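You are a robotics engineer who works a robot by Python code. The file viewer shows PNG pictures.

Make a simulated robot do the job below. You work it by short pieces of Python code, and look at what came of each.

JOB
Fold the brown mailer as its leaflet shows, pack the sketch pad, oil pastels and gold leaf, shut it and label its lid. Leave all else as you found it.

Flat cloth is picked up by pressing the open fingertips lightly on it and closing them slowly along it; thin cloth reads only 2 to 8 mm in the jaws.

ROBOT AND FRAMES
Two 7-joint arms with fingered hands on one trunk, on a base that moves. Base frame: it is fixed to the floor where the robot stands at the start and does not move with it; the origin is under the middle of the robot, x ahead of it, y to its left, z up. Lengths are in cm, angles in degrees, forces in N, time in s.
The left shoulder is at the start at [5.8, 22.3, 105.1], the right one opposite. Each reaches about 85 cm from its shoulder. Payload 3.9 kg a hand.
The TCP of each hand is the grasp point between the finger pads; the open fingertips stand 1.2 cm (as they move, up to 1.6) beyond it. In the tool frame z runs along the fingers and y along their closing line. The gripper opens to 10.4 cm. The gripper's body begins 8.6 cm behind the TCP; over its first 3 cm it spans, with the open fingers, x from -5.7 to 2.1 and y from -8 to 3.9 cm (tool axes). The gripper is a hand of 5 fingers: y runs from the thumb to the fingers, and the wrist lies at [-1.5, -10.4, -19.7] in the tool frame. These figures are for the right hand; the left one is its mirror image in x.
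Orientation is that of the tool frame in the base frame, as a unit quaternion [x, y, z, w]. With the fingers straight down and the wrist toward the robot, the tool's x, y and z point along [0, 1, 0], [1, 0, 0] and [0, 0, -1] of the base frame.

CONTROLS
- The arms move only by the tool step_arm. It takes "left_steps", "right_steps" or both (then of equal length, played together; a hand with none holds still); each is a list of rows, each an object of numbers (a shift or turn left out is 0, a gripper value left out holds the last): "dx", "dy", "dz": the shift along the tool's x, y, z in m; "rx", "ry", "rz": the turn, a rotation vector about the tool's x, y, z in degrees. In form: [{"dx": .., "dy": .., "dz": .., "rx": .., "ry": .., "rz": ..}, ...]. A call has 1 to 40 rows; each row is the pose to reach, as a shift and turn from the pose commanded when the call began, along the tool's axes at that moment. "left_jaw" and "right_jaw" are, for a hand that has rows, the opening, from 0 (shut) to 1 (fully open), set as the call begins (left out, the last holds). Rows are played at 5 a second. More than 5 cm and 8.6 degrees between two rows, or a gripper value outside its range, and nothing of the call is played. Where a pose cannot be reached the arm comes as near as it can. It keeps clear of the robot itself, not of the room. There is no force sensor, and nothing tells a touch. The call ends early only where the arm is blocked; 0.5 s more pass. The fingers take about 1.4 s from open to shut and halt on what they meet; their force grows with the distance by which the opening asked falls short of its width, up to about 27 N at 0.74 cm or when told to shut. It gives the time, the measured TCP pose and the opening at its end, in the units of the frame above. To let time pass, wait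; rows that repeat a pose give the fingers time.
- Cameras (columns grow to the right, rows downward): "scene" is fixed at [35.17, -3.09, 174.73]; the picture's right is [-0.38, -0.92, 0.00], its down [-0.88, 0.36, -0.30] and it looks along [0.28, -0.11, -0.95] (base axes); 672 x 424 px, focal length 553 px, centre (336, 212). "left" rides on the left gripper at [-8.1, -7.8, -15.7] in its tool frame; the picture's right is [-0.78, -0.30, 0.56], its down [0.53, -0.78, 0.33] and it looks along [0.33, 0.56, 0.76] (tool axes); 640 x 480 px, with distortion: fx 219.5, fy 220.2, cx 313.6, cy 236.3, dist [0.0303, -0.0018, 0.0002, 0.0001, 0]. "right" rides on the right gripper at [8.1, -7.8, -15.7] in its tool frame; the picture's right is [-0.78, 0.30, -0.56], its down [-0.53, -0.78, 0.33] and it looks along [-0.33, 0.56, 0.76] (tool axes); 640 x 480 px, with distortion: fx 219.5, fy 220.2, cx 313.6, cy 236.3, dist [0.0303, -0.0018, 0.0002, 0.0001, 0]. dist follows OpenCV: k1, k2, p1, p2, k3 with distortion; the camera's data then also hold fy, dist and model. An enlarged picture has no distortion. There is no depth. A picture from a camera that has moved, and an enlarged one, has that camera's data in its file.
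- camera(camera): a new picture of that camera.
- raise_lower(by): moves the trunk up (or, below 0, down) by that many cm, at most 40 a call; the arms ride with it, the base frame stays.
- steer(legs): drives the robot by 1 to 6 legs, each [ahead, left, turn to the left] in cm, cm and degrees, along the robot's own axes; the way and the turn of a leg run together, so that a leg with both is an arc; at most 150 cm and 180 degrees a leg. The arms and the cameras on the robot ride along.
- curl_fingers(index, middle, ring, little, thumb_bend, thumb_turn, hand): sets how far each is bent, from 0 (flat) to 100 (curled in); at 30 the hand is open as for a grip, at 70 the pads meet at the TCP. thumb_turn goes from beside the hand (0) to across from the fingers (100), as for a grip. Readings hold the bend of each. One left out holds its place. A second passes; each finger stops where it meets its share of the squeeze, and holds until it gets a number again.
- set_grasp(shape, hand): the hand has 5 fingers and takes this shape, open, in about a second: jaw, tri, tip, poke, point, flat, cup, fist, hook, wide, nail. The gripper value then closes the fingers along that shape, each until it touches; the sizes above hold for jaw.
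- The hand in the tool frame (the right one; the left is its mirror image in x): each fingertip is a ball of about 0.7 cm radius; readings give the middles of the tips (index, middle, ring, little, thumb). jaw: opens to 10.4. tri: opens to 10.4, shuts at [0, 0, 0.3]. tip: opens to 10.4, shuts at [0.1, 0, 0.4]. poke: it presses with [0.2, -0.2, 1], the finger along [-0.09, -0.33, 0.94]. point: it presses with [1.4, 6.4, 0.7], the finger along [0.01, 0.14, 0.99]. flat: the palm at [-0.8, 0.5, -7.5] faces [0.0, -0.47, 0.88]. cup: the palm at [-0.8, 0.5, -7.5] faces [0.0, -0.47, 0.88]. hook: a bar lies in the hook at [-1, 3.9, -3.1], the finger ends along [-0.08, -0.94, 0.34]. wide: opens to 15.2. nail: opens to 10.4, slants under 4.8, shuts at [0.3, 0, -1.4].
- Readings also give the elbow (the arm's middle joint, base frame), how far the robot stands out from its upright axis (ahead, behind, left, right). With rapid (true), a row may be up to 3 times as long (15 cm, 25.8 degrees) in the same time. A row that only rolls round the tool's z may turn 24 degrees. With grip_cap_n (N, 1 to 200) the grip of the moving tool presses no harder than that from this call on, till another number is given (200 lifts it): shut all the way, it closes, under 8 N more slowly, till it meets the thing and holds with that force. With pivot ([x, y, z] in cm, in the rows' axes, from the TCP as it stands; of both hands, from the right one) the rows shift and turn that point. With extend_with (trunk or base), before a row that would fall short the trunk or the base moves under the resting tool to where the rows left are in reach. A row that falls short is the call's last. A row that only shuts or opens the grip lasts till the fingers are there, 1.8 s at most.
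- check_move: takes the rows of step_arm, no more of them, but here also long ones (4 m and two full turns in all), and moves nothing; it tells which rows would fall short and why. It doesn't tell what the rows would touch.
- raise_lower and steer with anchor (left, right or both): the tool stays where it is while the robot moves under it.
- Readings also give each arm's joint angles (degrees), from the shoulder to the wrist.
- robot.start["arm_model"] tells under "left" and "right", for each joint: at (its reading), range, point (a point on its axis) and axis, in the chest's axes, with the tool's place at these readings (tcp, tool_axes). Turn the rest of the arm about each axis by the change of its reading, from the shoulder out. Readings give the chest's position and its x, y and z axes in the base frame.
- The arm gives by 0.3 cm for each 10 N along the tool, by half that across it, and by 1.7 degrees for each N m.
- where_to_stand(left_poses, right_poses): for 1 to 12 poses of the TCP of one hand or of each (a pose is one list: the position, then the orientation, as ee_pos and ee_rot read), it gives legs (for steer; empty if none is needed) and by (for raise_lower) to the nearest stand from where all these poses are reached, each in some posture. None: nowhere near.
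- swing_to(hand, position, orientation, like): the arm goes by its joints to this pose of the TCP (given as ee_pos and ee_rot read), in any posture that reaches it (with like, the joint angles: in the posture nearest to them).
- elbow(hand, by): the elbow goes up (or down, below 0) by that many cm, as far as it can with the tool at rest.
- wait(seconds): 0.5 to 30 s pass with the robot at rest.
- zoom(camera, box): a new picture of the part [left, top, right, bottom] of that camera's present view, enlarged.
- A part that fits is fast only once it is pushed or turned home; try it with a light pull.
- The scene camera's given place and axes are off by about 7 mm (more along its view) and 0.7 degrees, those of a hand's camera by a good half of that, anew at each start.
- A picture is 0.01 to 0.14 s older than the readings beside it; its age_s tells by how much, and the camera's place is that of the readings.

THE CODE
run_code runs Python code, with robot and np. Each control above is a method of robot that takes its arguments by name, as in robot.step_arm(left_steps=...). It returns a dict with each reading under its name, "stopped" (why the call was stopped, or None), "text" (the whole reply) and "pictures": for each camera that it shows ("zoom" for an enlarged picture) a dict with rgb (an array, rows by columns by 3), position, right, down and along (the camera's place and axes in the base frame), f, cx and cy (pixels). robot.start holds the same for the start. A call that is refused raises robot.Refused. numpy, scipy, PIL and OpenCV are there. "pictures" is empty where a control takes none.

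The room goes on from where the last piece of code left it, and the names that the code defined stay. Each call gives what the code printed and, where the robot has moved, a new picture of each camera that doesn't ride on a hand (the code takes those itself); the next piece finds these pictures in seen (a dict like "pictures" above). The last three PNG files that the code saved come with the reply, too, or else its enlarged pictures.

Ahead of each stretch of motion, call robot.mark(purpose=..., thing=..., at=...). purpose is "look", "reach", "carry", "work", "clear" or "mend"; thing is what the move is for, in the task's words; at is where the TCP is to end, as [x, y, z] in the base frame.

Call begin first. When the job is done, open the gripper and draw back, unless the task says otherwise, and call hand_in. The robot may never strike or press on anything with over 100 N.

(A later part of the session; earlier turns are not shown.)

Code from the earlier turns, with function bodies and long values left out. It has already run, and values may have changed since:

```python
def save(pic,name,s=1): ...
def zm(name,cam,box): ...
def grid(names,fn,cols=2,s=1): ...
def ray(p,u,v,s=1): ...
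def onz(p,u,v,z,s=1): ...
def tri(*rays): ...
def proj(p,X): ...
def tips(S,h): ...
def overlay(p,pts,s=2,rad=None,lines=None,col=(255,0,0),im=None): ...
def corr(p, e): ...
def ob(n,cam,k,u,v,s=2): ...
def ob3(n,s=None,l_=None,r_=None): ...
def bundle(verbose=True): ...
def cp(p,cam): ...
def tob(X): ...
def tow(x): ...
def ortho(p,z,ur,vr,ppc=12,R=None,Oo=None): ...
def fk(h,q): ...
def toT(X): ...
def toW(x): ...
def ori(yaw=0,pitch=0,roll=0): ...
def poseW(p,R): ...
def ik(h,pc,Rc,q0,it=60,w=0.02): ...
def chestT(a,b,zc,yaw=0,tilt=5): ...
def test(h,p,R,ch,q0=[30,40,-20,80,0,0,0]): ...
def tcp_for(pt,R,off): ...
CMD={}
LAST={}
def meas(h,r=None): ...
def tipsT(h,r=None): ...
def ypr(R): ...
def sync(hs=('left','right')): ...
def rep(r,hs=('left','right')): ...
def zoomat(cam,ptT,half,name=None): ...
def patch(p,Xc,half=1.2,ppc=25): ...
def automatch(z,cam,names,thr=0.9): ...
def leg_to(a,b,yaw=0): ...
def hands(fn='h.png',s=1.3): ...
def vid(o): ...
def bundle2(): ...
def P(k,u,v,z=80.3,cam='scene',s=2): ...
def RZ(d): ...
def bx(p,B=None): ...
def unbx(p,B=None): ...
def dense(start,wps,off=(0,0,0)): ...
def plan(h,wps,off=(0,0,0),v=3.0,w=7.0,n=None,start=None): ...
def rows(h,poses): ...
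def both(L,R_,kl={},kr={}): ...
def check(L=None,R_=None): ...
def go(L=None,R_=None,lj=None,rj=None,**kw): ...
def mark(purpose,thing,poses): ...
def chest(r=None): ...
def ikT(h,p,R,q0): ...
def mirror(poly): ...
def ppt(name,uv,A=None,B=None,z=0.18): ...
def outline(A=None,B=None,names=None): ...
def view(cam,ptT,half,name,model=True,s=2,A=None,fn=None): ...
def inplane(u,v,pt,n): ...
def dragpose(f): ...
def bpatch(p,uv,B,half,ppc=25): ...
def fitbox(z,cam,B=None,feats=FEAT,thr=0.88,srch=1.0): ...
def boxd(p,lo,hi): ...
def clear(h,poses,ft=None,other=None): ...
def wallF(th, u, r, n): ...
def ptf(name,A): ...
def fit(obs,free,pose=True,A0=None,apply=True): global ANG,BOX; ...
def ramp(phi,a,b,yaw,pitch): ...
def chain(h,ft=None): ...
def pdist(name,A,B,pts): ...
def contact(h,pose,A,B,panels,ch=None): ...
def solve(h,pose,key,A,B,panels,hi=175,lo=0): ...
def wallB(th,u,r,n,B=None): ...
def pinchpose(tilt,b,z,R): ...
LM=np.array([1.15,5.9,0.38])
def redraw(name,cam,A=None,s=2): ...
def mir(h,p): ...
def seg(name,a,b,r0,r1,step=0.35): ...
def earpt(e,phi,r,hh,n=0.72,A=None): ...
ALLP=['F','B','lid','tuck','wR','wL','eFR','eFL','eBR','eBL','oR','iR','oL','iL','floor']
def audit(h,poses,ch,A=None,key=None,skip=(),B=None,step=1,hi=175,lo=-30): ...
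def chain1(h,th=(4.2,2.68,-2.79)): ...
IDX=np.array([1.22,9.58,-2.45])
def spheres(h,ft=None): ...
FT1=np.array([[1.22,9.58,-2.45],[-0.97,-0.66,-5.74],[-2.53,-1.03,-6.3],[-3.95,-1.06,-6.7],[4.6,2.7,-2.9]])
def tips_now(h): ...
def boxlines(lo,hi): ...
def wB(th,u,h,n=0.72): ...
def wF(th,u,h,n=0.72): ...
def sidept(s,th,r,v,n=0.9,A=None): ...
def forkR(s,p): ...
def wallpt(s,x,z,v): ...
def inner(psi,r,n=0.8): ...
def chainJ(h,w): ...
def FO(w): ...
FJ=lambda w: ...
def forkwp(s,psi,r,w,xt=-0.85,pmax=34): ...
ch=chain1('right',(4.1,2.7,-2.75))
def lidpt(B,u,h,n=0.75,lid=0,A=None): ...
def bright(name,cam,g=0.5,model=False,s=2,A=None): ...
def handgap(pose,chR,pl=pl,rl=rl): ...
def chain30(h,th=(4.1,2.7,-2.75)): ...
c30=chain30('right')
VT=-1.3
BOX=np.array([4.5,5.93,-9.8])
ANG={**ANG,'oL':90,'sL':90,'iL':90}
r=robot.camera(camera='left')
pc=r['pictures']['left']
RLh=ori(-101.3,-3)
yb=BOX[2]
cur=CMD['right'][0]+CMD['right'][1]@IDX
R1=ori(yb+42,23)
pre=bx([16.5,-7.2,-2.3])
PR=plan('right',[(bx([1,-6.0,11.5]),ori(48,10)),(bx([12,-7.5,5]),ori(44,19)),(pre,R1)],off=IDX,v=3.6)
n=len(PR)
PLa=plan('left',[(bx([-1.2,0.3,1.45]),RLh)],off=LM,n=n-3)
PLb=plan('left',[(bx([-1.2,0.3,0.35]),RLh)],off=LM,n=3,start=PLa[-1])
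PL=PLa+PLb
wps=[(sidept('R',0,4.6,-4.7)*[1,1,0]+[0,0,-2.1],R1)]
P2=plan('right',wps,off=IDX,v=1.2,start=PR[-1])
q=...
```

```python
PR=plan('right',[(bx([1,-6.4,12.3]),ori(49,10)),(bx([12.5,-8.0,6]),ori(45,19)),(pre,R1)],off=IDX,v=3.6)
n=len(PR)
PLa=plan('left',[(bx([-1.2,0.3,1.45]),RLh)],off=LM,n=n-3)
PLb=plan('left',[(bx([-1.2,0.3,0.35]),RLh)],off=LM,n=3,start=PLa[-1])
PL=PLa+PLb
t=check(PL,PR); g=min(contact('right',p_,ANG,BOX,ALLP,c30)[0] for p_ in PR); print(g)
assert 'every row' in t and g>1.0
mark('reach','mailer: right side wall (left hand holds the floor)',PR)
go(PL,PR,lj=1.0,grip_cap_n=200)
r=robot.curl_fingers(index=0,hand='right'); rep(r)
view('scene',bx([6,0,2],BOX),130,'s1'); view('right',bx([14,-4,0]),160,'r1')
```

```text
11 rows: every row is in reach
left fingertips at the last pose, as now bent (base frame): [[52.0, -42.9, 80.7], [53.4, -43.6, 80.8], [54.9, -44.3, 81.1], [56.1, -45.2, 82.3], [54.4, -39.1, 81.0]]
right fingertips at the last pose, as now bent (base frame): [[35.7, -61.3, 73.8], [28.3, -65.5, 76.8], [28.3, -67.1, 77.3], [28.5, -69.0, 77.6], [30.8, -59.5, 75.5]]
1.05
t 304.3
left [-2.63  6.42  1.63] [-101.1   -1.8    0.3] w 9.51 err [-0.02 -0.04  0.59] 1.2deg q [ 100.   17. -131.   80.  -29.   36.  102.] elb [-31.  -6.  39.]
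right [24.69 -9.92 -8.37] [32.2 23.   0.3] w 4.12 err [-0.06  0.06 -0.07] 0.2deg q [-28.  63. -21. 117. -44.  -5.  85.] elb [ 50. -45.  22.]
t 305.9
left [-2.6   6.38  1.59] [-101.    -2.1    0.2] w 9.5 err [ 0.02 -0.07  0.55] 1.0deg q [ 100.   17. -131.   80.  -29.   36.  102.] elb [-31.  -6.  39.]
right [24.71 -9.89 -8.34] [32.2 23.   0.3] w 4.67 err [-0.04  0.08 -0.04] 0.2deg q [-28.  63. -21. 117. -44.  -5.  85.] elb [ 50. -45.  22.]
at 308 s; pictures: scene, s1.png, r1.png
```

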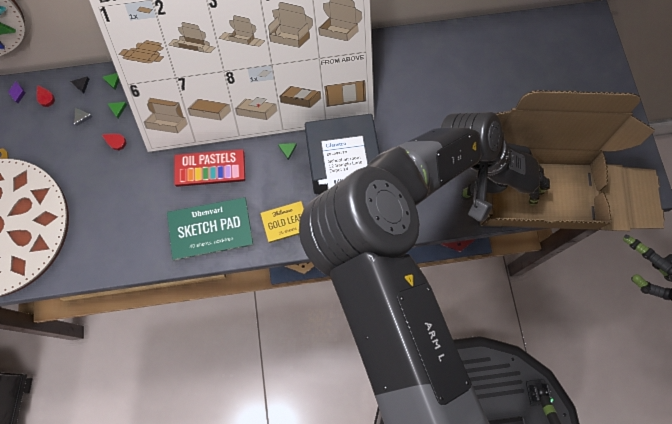

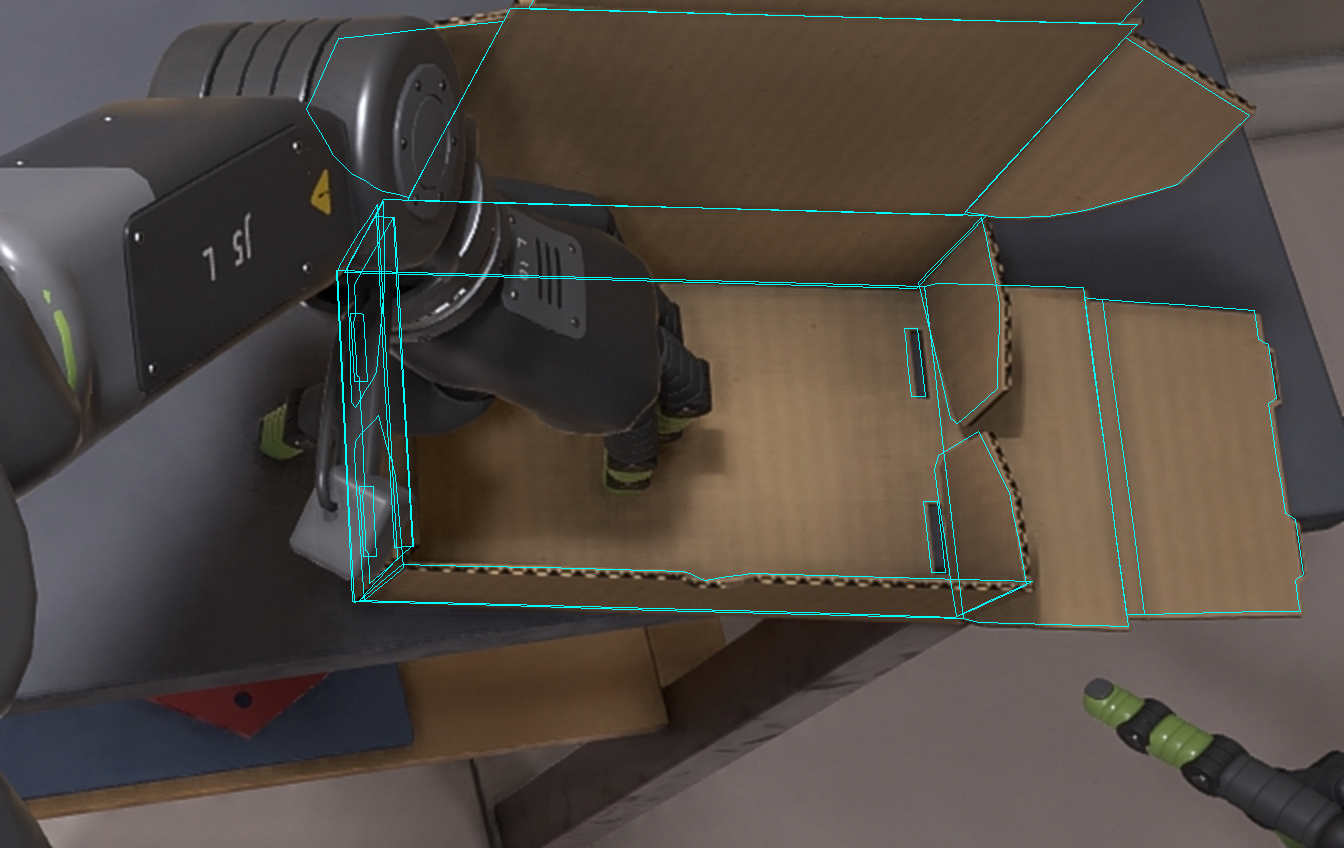

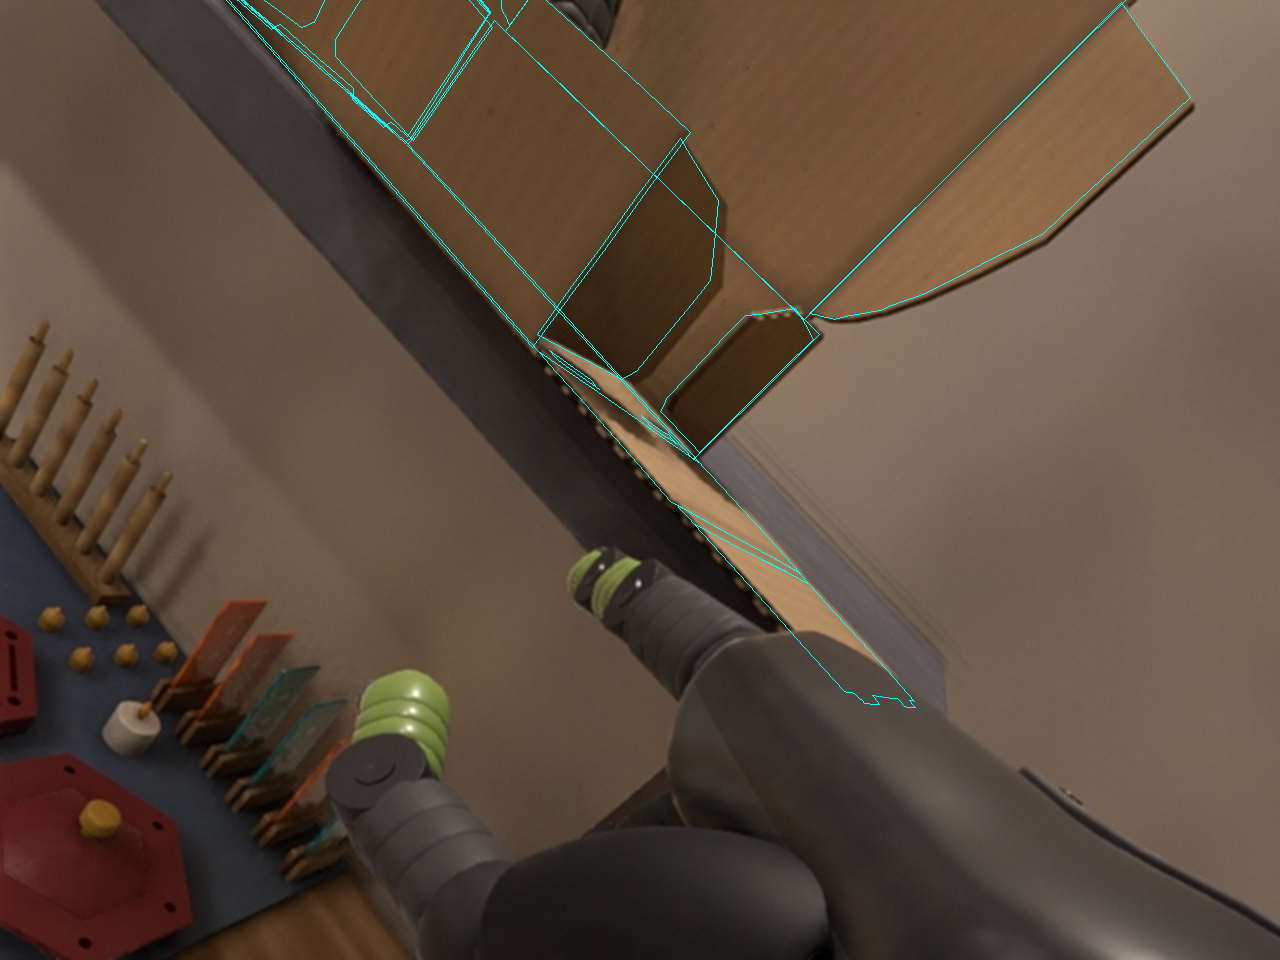

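```python
BOX=np.array([4.57,5.9,-9.8])
wps=[(sidept('R',0,4.6,-4.7)*[1,1,0]+[0,0,-2.1],R1)]
for th in (0,15,30,45,60,72,83):
    wps.append((sidept('R',th,4.6,-4.7),ori(yb+np.interp(th,[0,82],[42,62]),np.interp(th,[0,82],[23,13]))))
P2=plan('right',wps,off=IDX,v=1.1)
t=check(R_=P2); assert 'every row' in t
mark('work','mailer: raise the right side wall',P2)
go(R_=P2)
ANG['oR']=80
view('scene',bx([6,0,2],BOX),130,'s1'); view('right',bx([10,0,5]),160,'r1')
```

```text
11 rows: every row is in reach
right fingertips at the last pose, as now bent (base frame): [[42.1, -57.0, 84.8], [34.8, -65.4, 85.6], [35.4, -66.9, 86.1], [36.1, -68.1, 86.4], [35.0, -59.1, 83.2]]
t 314.8
left [-2.62  6.38  1.59] [-101.4   -1.8    0.1] w 9.48 err [-0.01 -0.08  0.55] 1.2deg q [ 100.   17. -131.   80.  -29.   36.  101.] elb [-31.  -6.  39.]
right [23.16 -5.01  0.16] [52.3 12.6  0.2] w 5.68 err [-0.05  0.17  0.14] 0.5deg q [ 13.  76. -42. 120.  84. -24. -29.] elb [ 53. -36.  28.]
at 317 s; pictures: scene, s1.png, r1.png
```

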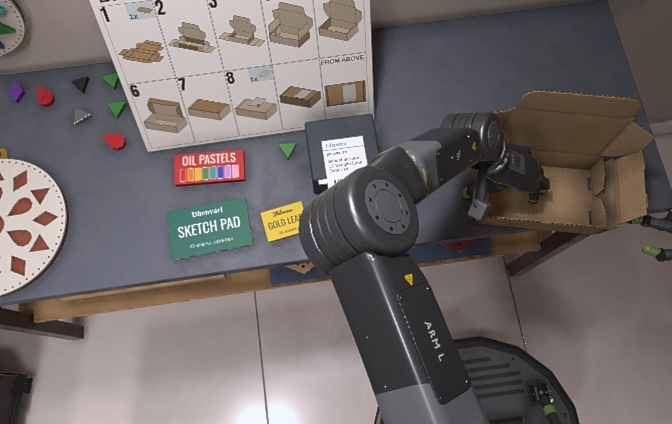

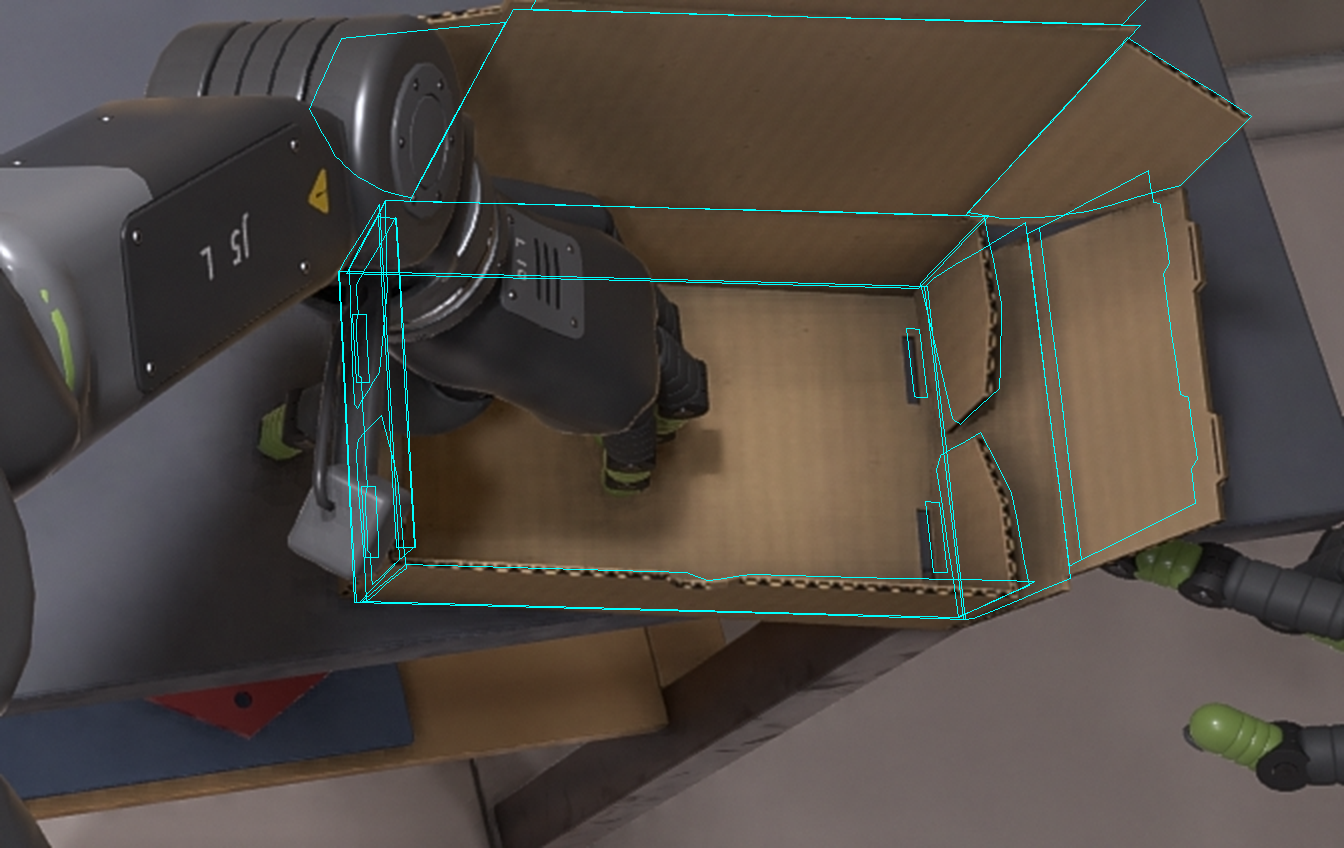

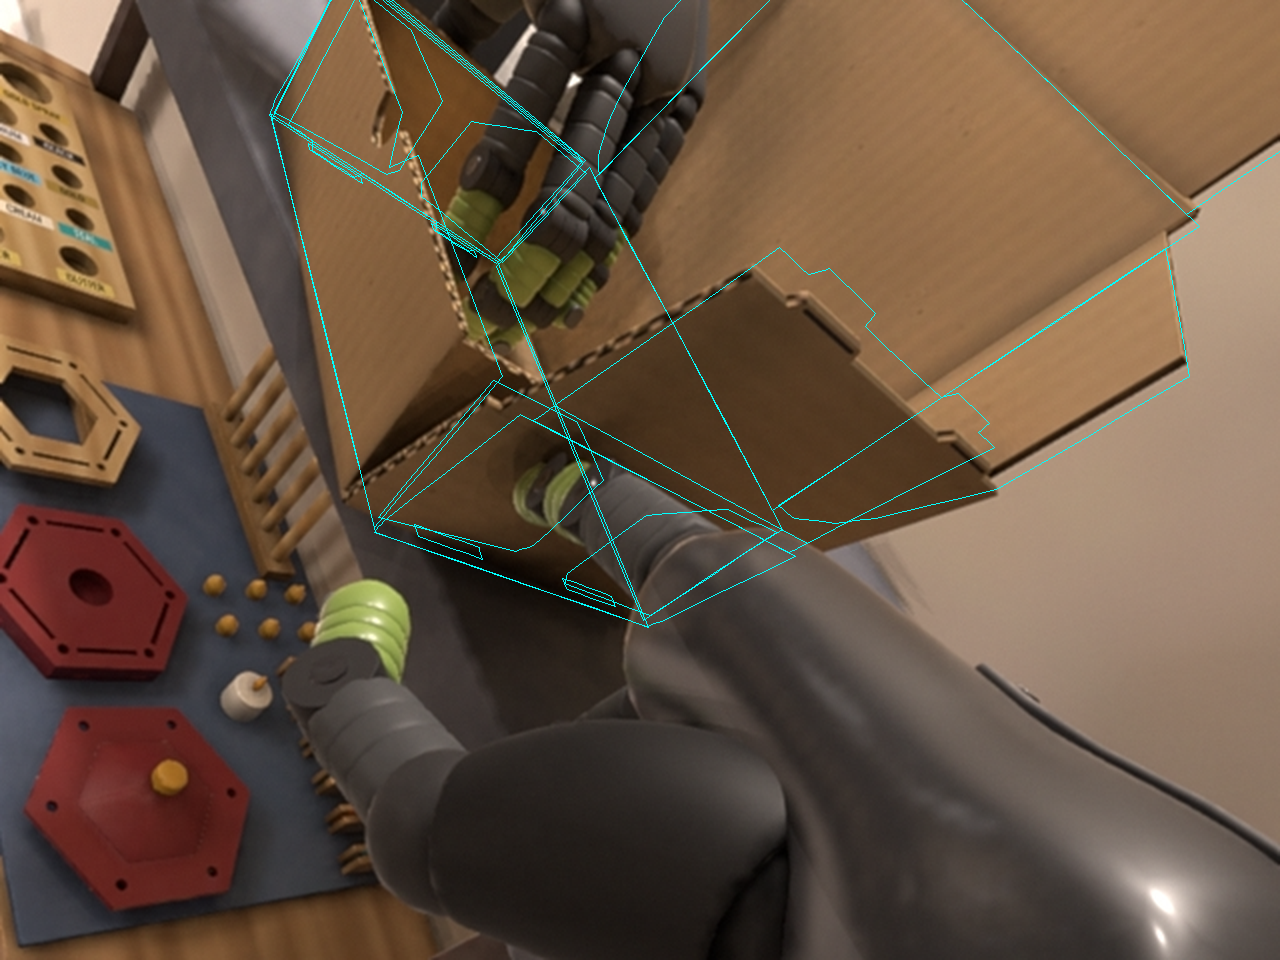

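```python
obs=[('s1','scene','floor',(9.46,-1.92),916,508),('s1','scene','floor',(9.46,4.46),902,335),('s1','scene','floor',(9.46,1.92),909,403),
('s1','scene','iR',(21.84,5.49),1184,186),('s1','scene','iR',(21.84,-5.49),1222,520),('s1','scene','F',(0,-10.5),703,585),('s1','scene','F',(10.1,-11.57),1017,596),
('r1','right','floor',(10.36,-6.08),345,499,0),('r1','right','iR',(21.84,-5.49),755,266),('r1','right','iR',(21.84,5.49),995,490,0),('r1','right','F',(10.1,-11.57),465,338),('r1','right','floor',(-10.36,-6.08),272,112,0)]
A_,B_=fit(obs,['oR','F','tip','dz','roll'],apply=False)
oldB=BOX.copy(); BOX=np.array(B_)
view('scene',bx([6,0,2],BOX),130,'s1',A=A_); view('right',bx([10,0,5]),160,'r1',A=A_); BOX=oldB
print(tips_now('left'))
```

```text
{'oR': 72.54, 'F': 83.77, 'tip': -0.39, 'dz': 0.07, 'roll': -0.32} [  4.16   5.92 -11.9 ] res [0.12 0.11 0.14 0.08 0.04 0.48 0.11 0.48 0.38 0.24 0.33 0.08]
[[-0.82  5.7   0.26]
 [ 0.88  5.77  0.36]
 [ 2.45  5.77 -0.04]
 [ 4.1   5.64 -1.94]
 [-0.29 -5.59  0.05]]
at 322 s; pictures: scene, s1.png, r1.png
```

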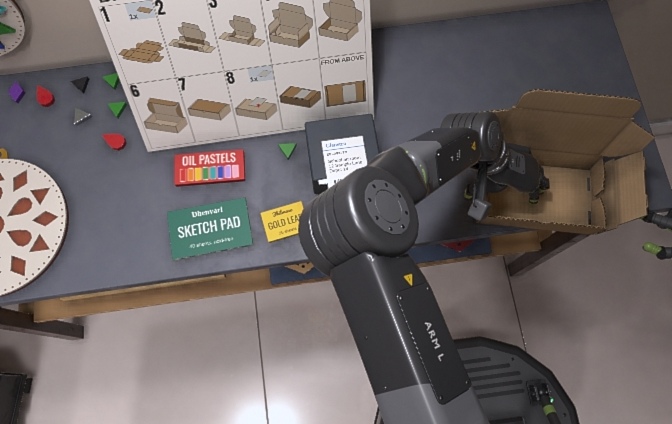

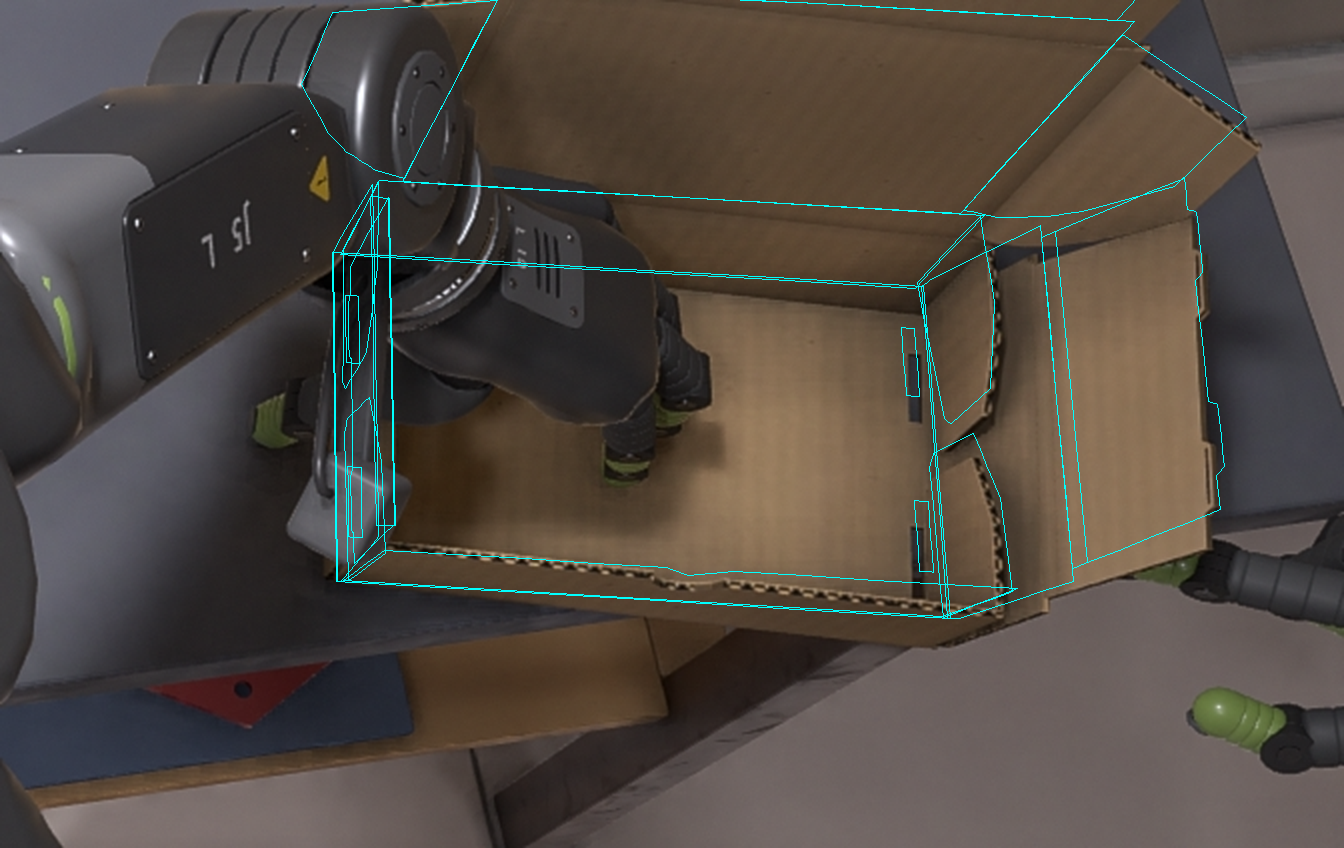

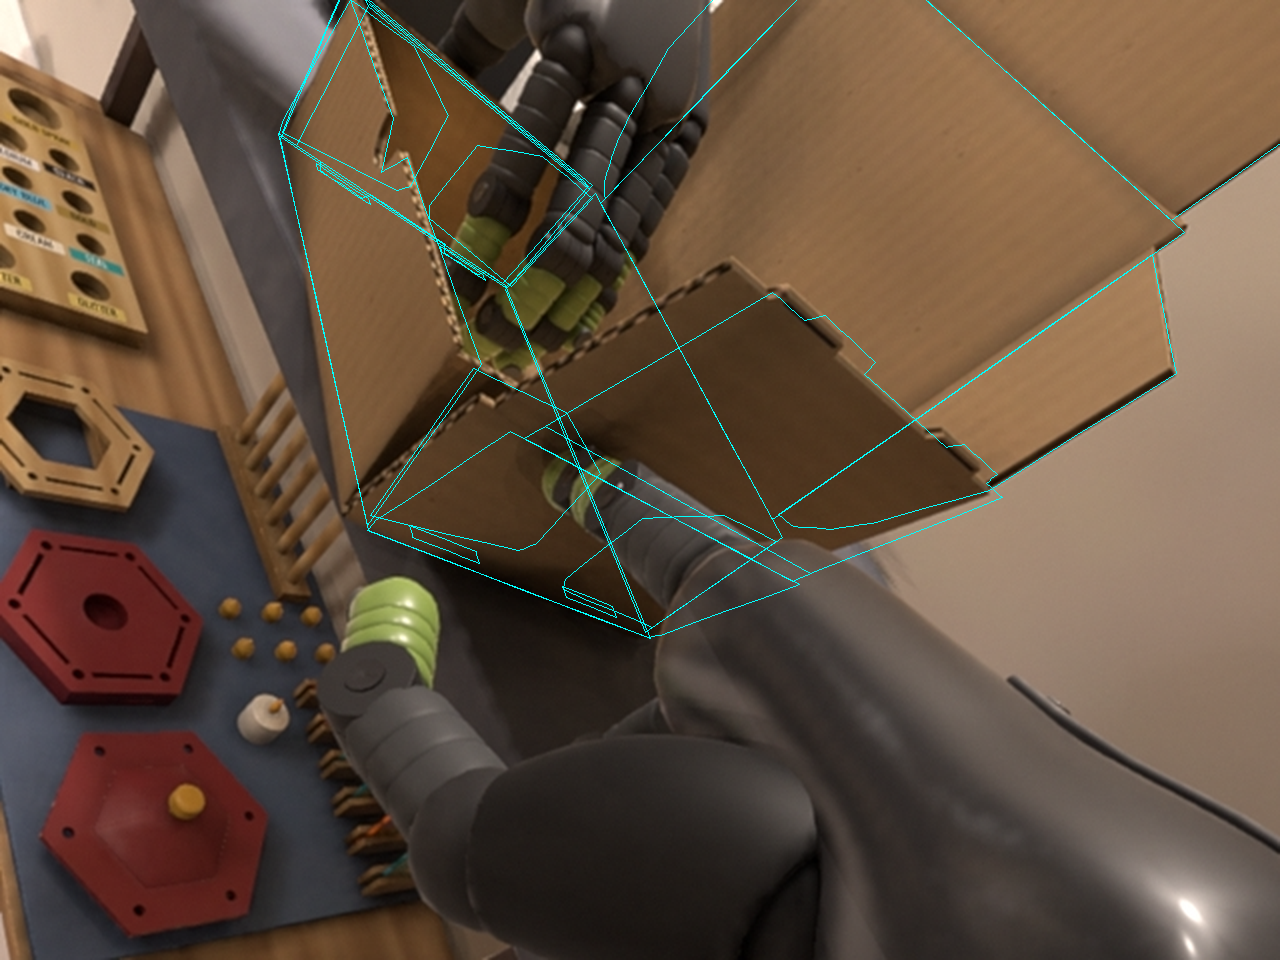

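```python
BOX=np.array([4.0,5.6,-15.0])
wps=[(sidept('R',55,4.6,-4.0),ori(50,15)),(sidept('R',30,4.8,-5.0),ori(48,18)),(bx([17.5,-8.3,2.3]),ori(52,22))]
P3=plan('right',wps,off=IDX,v=1.8)
mark('clear','mailer: right side wall',P3)
go(R_=P3)
ANG['oR']=40
view('scene',bx([6,0,2],BOX),130,'s1'); view('right',bx([10,0,5]),160,'r1')
```

```text
t 324.1
left [-2.62  6.34  1.52] [-101.5   -1.9    0. ] w 9.1 err [-0.01 -0.12  0.48] 1.1deg q [ 100.   17. -131.   80.  -29.   36.  101.] elb [-31.  -6.  39.]
right [ 25.7  -10.96  -3.39] [51.8 22.   0.3] w 5.99 err [-0.09 -0.07  0.17] 0.2deg q [-33.  72.  -7. 117. 132. -18. -90.] elb [ 52. -43.  27.]
at 326 s; pictures: scene, s1.png, r1.png
```

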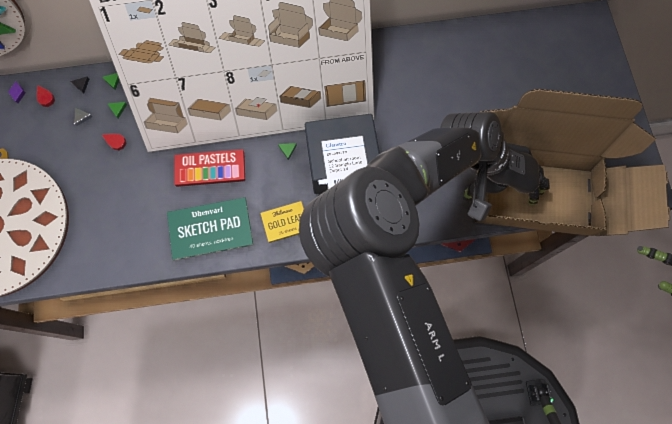

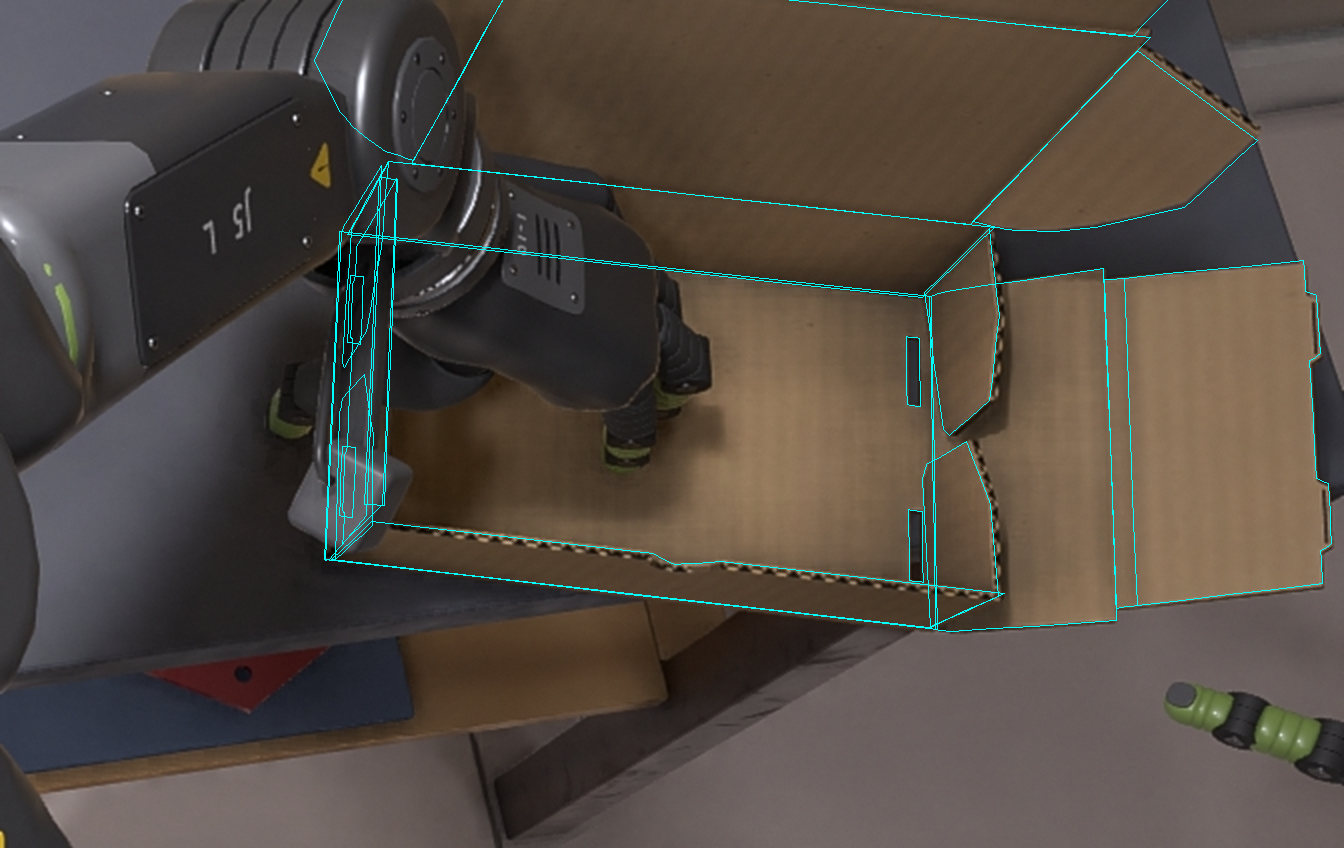

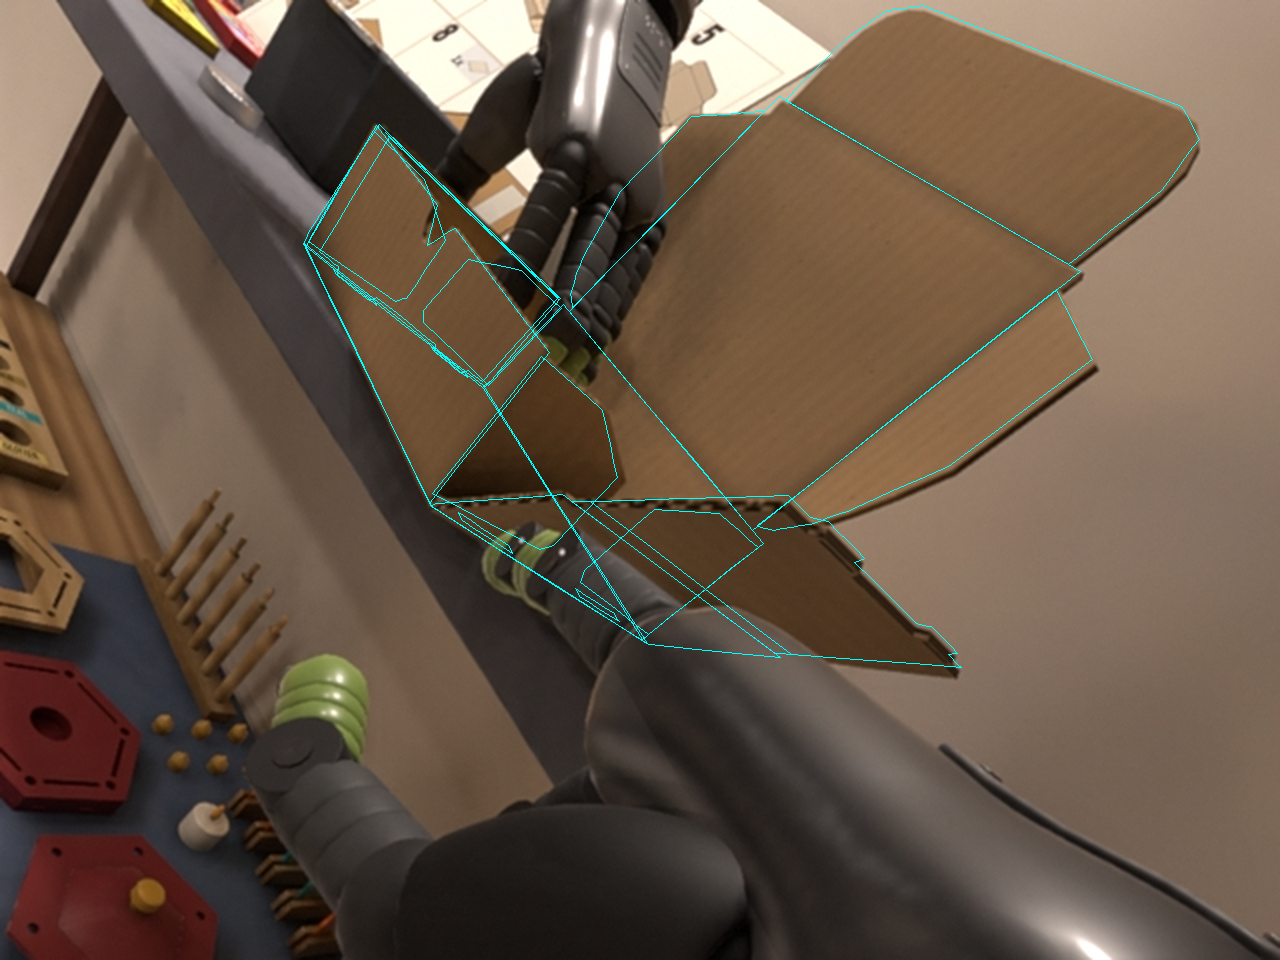

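```python
for nm in ('P6','P7','P8','P9','P10','P11'):
    Pp=globals()[nm]; print(nm,[(p_[0].round(1).tolist(),ypr(p_[1]).round(0).tolist()[:2]) for p_ in Pp])
print(VT if 'VT' in globals() else None)
```

```text
P6 [([-16.1, -10.6, -1.4], [-51.0, 15.0]), ([-16.7, -10.1, -0.7], [-56.0, 17.0]), ([-17.3, -9.5, 0.0], [-60.0, 19.0]), ([-17.9, -9.0, 0.7], [-65.0, 20.0]), ([-18.5, -8.4, 1.4], [-69.0, 22.0]), ([-19.0, -7.9, 2.0], [-74.0, 24.0]), ([-19.5, -7.3, 2.7], [-79.0, 26.0]), ([-19.7, -5.9, 3.4], [-79.0, 28.0]), ([-19.9, -4.3, 4.0], [-79.0, 31.0]), ([-19.9, -2.7, 4.5], [-79.0, 33.0]), ([-19.5, -1.0, 4.7], [-79.0, 34.0]), ([-19.4, -0.2, 4.8], [-79.0, 34.0])]
P7 [([-18.9, -0.1, 4.9], [-79.0, 34.0]), ([-18.1, -0.0, 5.0], [-79.0, 34.0]), ([-17.3, 0.1, 5.2], [-79.0, 34.0]), ([-16.4, 0.2, 5.5], [-80.0, 34.0]), ([-15.8, 0.3, 6.0], [-80.0, 34.0]), ([-15.1, 0.5, 6.5], [-80.0, 34.0]), ([-14.4, 0.6, 7.0], [-80.0, 34.0]), ([-13.6, 0.7, 7.4], [-80.0, 34.0]), ([-12.9, 0.9, 7.8], [-80.0, 34.0]), ([-12.1, 1.0, 8.1], [-80.0, 34.0]), ([-11.3, 1.2, 8.4], [-80.0, 34.0]), ([-10.5, 1.3, 8.7], [-80.0, 34.0]), ([-9.7, 1.5, 9.0], [-80.0, 34.0]), ([-8.9, 1.6, 9.3], [-80.0, 34.0]), ([-8.1, 1.8, 9.4], [-80.0, 34.0]), ([-7.2, 1.9, 9.4], [-80.0, 34.0]), ([-6.5, 2.1, 9.2], [-80.0, 34.0]), ([-5.8, 2.2, 8.8], [-80.0, 34.0]), ([-5.0, 2.3, 8.2], [-80.0, 34.0]), ([-4.6, 2.4, 7.6], [-80.0, 34.0]), ([-4.2, 2.5, 6.8], [-80.0, 34.0]), ([-4.0, 2.5, 6.0], [-80.0, 33.0]), ([-3.9, 2.5, 5.7], [-80.0, 33.0])]
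P8 [([-3.9, 2.5, 5.5], [-79.0, 31.0]), ([-3.9, 2.5, 5.1], [-79.0, 28.0]), ([-3.9, 2.5, 4.7], [-79.0, 26.0]), ([-3.8, 2.5, 4.2], [-79.0, 24.0]), ([-3.8, 2.5, 4.0], [-79.0, 22.0])]
P9 [([-3.9, 2.5, 4.0], [-79.0, 21.0]), ([-4.0, 2.5, 3.8], [-79.0, 18.0]), ([-4.1, 2.4, 3.6], [-79.0, 15.0]), ([-4.2, 2.4, 3.4], [-79.0, 12.0]), ([-4.3, 2.4, 3.3], [-79.0, 11.0])]
P10 [([-4.3, 2.4, 3.2], [-79.0, 10.0]), ([-4.5, 2.4, 3.0], [-79.0, 8.0]), ([-4.6, 2.3, 2.8], [-79.0, 5.0]), ([-4.7, 2.3, 2.7], [-79.0, 4.0])]
P11 [([-4.8, 2.3, 2.4], [-79.0, 2.0]), ([-4.8, 2.3, 2.4], [-79.0, 2.0]), ([-4.8, 2.3, 2.4], [-79.0, 2.0])]
-1.3
at 326 s; pictures: none, as the robot has not moved
```

```python
BOX=np.array([4.02,5.6,-15.0]); ANG['eFR']=92; VT=-0.9
w=4.2; cj=chainJ('right',w)
cur=CMD['right'][0]+CMD['right'][1]@FO(w); print(unbx(cur))
P4=plan('right',[(wallpt('R',-13.0,2.5,-7.5),ori(68,28)),(wallpt('R',-12.0,5.3,-3.5),forkR('R',33)),(wallpt('R',-11.2,5.7,VT-0.15),forkR('R',34))],off=FO(w),v=2.5)
wps=[(wallpt('R',x,z,VT-0.15),forkR('R',34)) for x,z in ((-9,6.6),(-6.2,8.6),(-3.4,9.8))]+[forkwp('R',ps,r_,w,xt=-1.1) for ps,r_ in ((0,4.4),(22,4.4),(45,4.2),(68,3.9),(90,3.6))]
P5=plan('right',wps,off=FO(w),v=1.1,start=P4[-1])
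check(R_=P4+P5)
FTJ=FJ(w)*[-1,1,1]
clear('right',P4+P5,ft=FTJ,other=[CMD['left']]*60)
audit('right',P4,cj); audit('right',P5,cj,skip=('oR','sR','iR'),step=2)
for p_ in P5[::2]: print(unbx(p_[0]+p_[1]@FTJ[4]).round(2),unbx(p_[0]+p_[1]@FTJ[1]).round(2))
```

```text
[22.75 -9.22 -2.83]
psi 0 F -0.80 10.68 p 34 T -5.57 7.46
psi 22 F 1.02 10.65 p 34 T -3.74 7.43
psi 45 F 2.64 9.77 p 34 T -2.13 6.55
psi 68 F 3.66 8.38 p 34 T -1.10 5.16
psi 90 F 4.04 6.90 p 27 T -1.10 4.32
25 rows: every row is in reach
right fingertips at the last pose, as now bent (base frame): [[48.3, -47.8, 92.5], [45.0, -58.1, 90.9], [46.0, -59.3, 91.3], [47.1, -60.3, 91.6], [42.8, -51.9, 89.6]]
right {'table': (2.6, 't4', 6)}
0  | (5.44, 'iR', 'Mp1.0')
1  | (4.18, 'iR', 'Mp0.0')
2  | (3.45, 'iR', 'Mp0.0')
3  | (2.76, 'iR', 'Mm1.8')
4  | (2.12, 'iR', 'Mm0.3')
5  | (1.51, 'iR', 'Im0.0')
6  | (1.22, 'iR', 'Im0.0')
0  | (7.69, 'wR', 'Lm0.0')
2  | (5.67, 'wR', 'Lm0.0')
4  | (3.99, 'wR', 'Lm0.0')
6  | (2.35, 'wR', 'Lm0.0')
8  | (1.28, 'wR', 'Lm0.0')
10  | (1.33, 'wR', 'Lp0.7')
12  | (1.54, 'wR', 'Lp2.8')
14  | (1.29, 'wR', 'Lp3.8')
16  | (0.68, 'eFR', 'Ta0.0')
17  | (0.65, 'eFR', 'Ta0.0')
[25.76 -1.05  2.73] [20.98  0.1   5.94]
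[23.8  -1.05  3.63] [19.02  0.1   6.84]
[22.07 -1.05  4.86] [17.29  0.1   8.08]
[20.12 -1.05  5.91] [15.34  0.1   9.13]
[18.15 -1.05  6.72] [13.37  0.1   9.94]
[16.03 -1.05  7.44] [11.25  0.1  10.65]
[13.93 -1.05  7.34] [ 9.15  0.1  10.56]
[12.13 -1.05  6.07] [7.35 0.1  9.28]
[11.48 -1.05  4.6 ] [6.44 0.1  7.4 ]
at 328 s; pictures: scene
```

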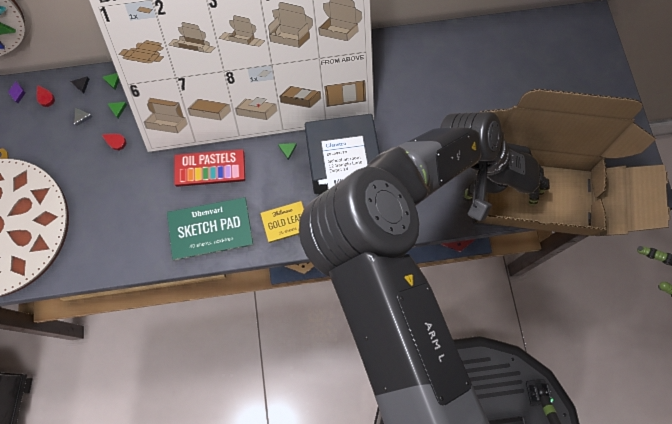

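```python
mark('reach','mailer: right side wall',P4)
go(R_=P4,rj=w/10.4)
print(LAST['r']['right_fingertips'])
mark('work','mailer: fold the right inner wall over',P5)
go(R_=P5)
ANG.update(oR=88,sR=45,iR=45)
view('scene',bx([6,0,2],BOX),130,'s1'); view('right',bx([9,0,4]),160,'r1'); view('left',bx([8,0,3]),120,'l1')
```

```text
t 330.6
left [-2.53  6.27  1.54] [-101.4   -1.8    0.1] w 9.2 err [ 0.08 -0.19  0.5 ] 1.2deg q [ 100.   17. -131.   80.  -29.   36.  102.] elb [-31.  -6.  39.]
right [26.98 -1.59  4.39] [75.  33.8  0.3] w 9.59 err [-0.05  0.07 -0.03] 0.3deg q [  9.  62. -18.  92. 134. -64. -90.] elb [ 50. -35.  20.]
[[1.18, 9.58, -2.43], [-1.11, 10.61, -1.88], [-3.32, 9.77, -2.39], [-5.49, 7.48, -3.6], [3.98, 5.61, -4.7]]
t 335.7
left [-2.53  6.27  1.53] [-101.4   -1.8    0.1] w 9.11 err [ 0.08 -0.19  0.49] 1.2deg q [ 100.   17. -131.   80.  -29.   36.  102.] elb [-31.  -6.  39.]
right [12.5   2.2   6.14] [74.5 26.6  0.2] w 9.59 err [ 0.05 -0.05  0.19] 0.5deg q [ 31.  52. -40. 104. 107. -49. -58.] elb [ 46. -27.  18.]
at 339 s; pictures: scene, s1.png, r1.png, l1.png
```

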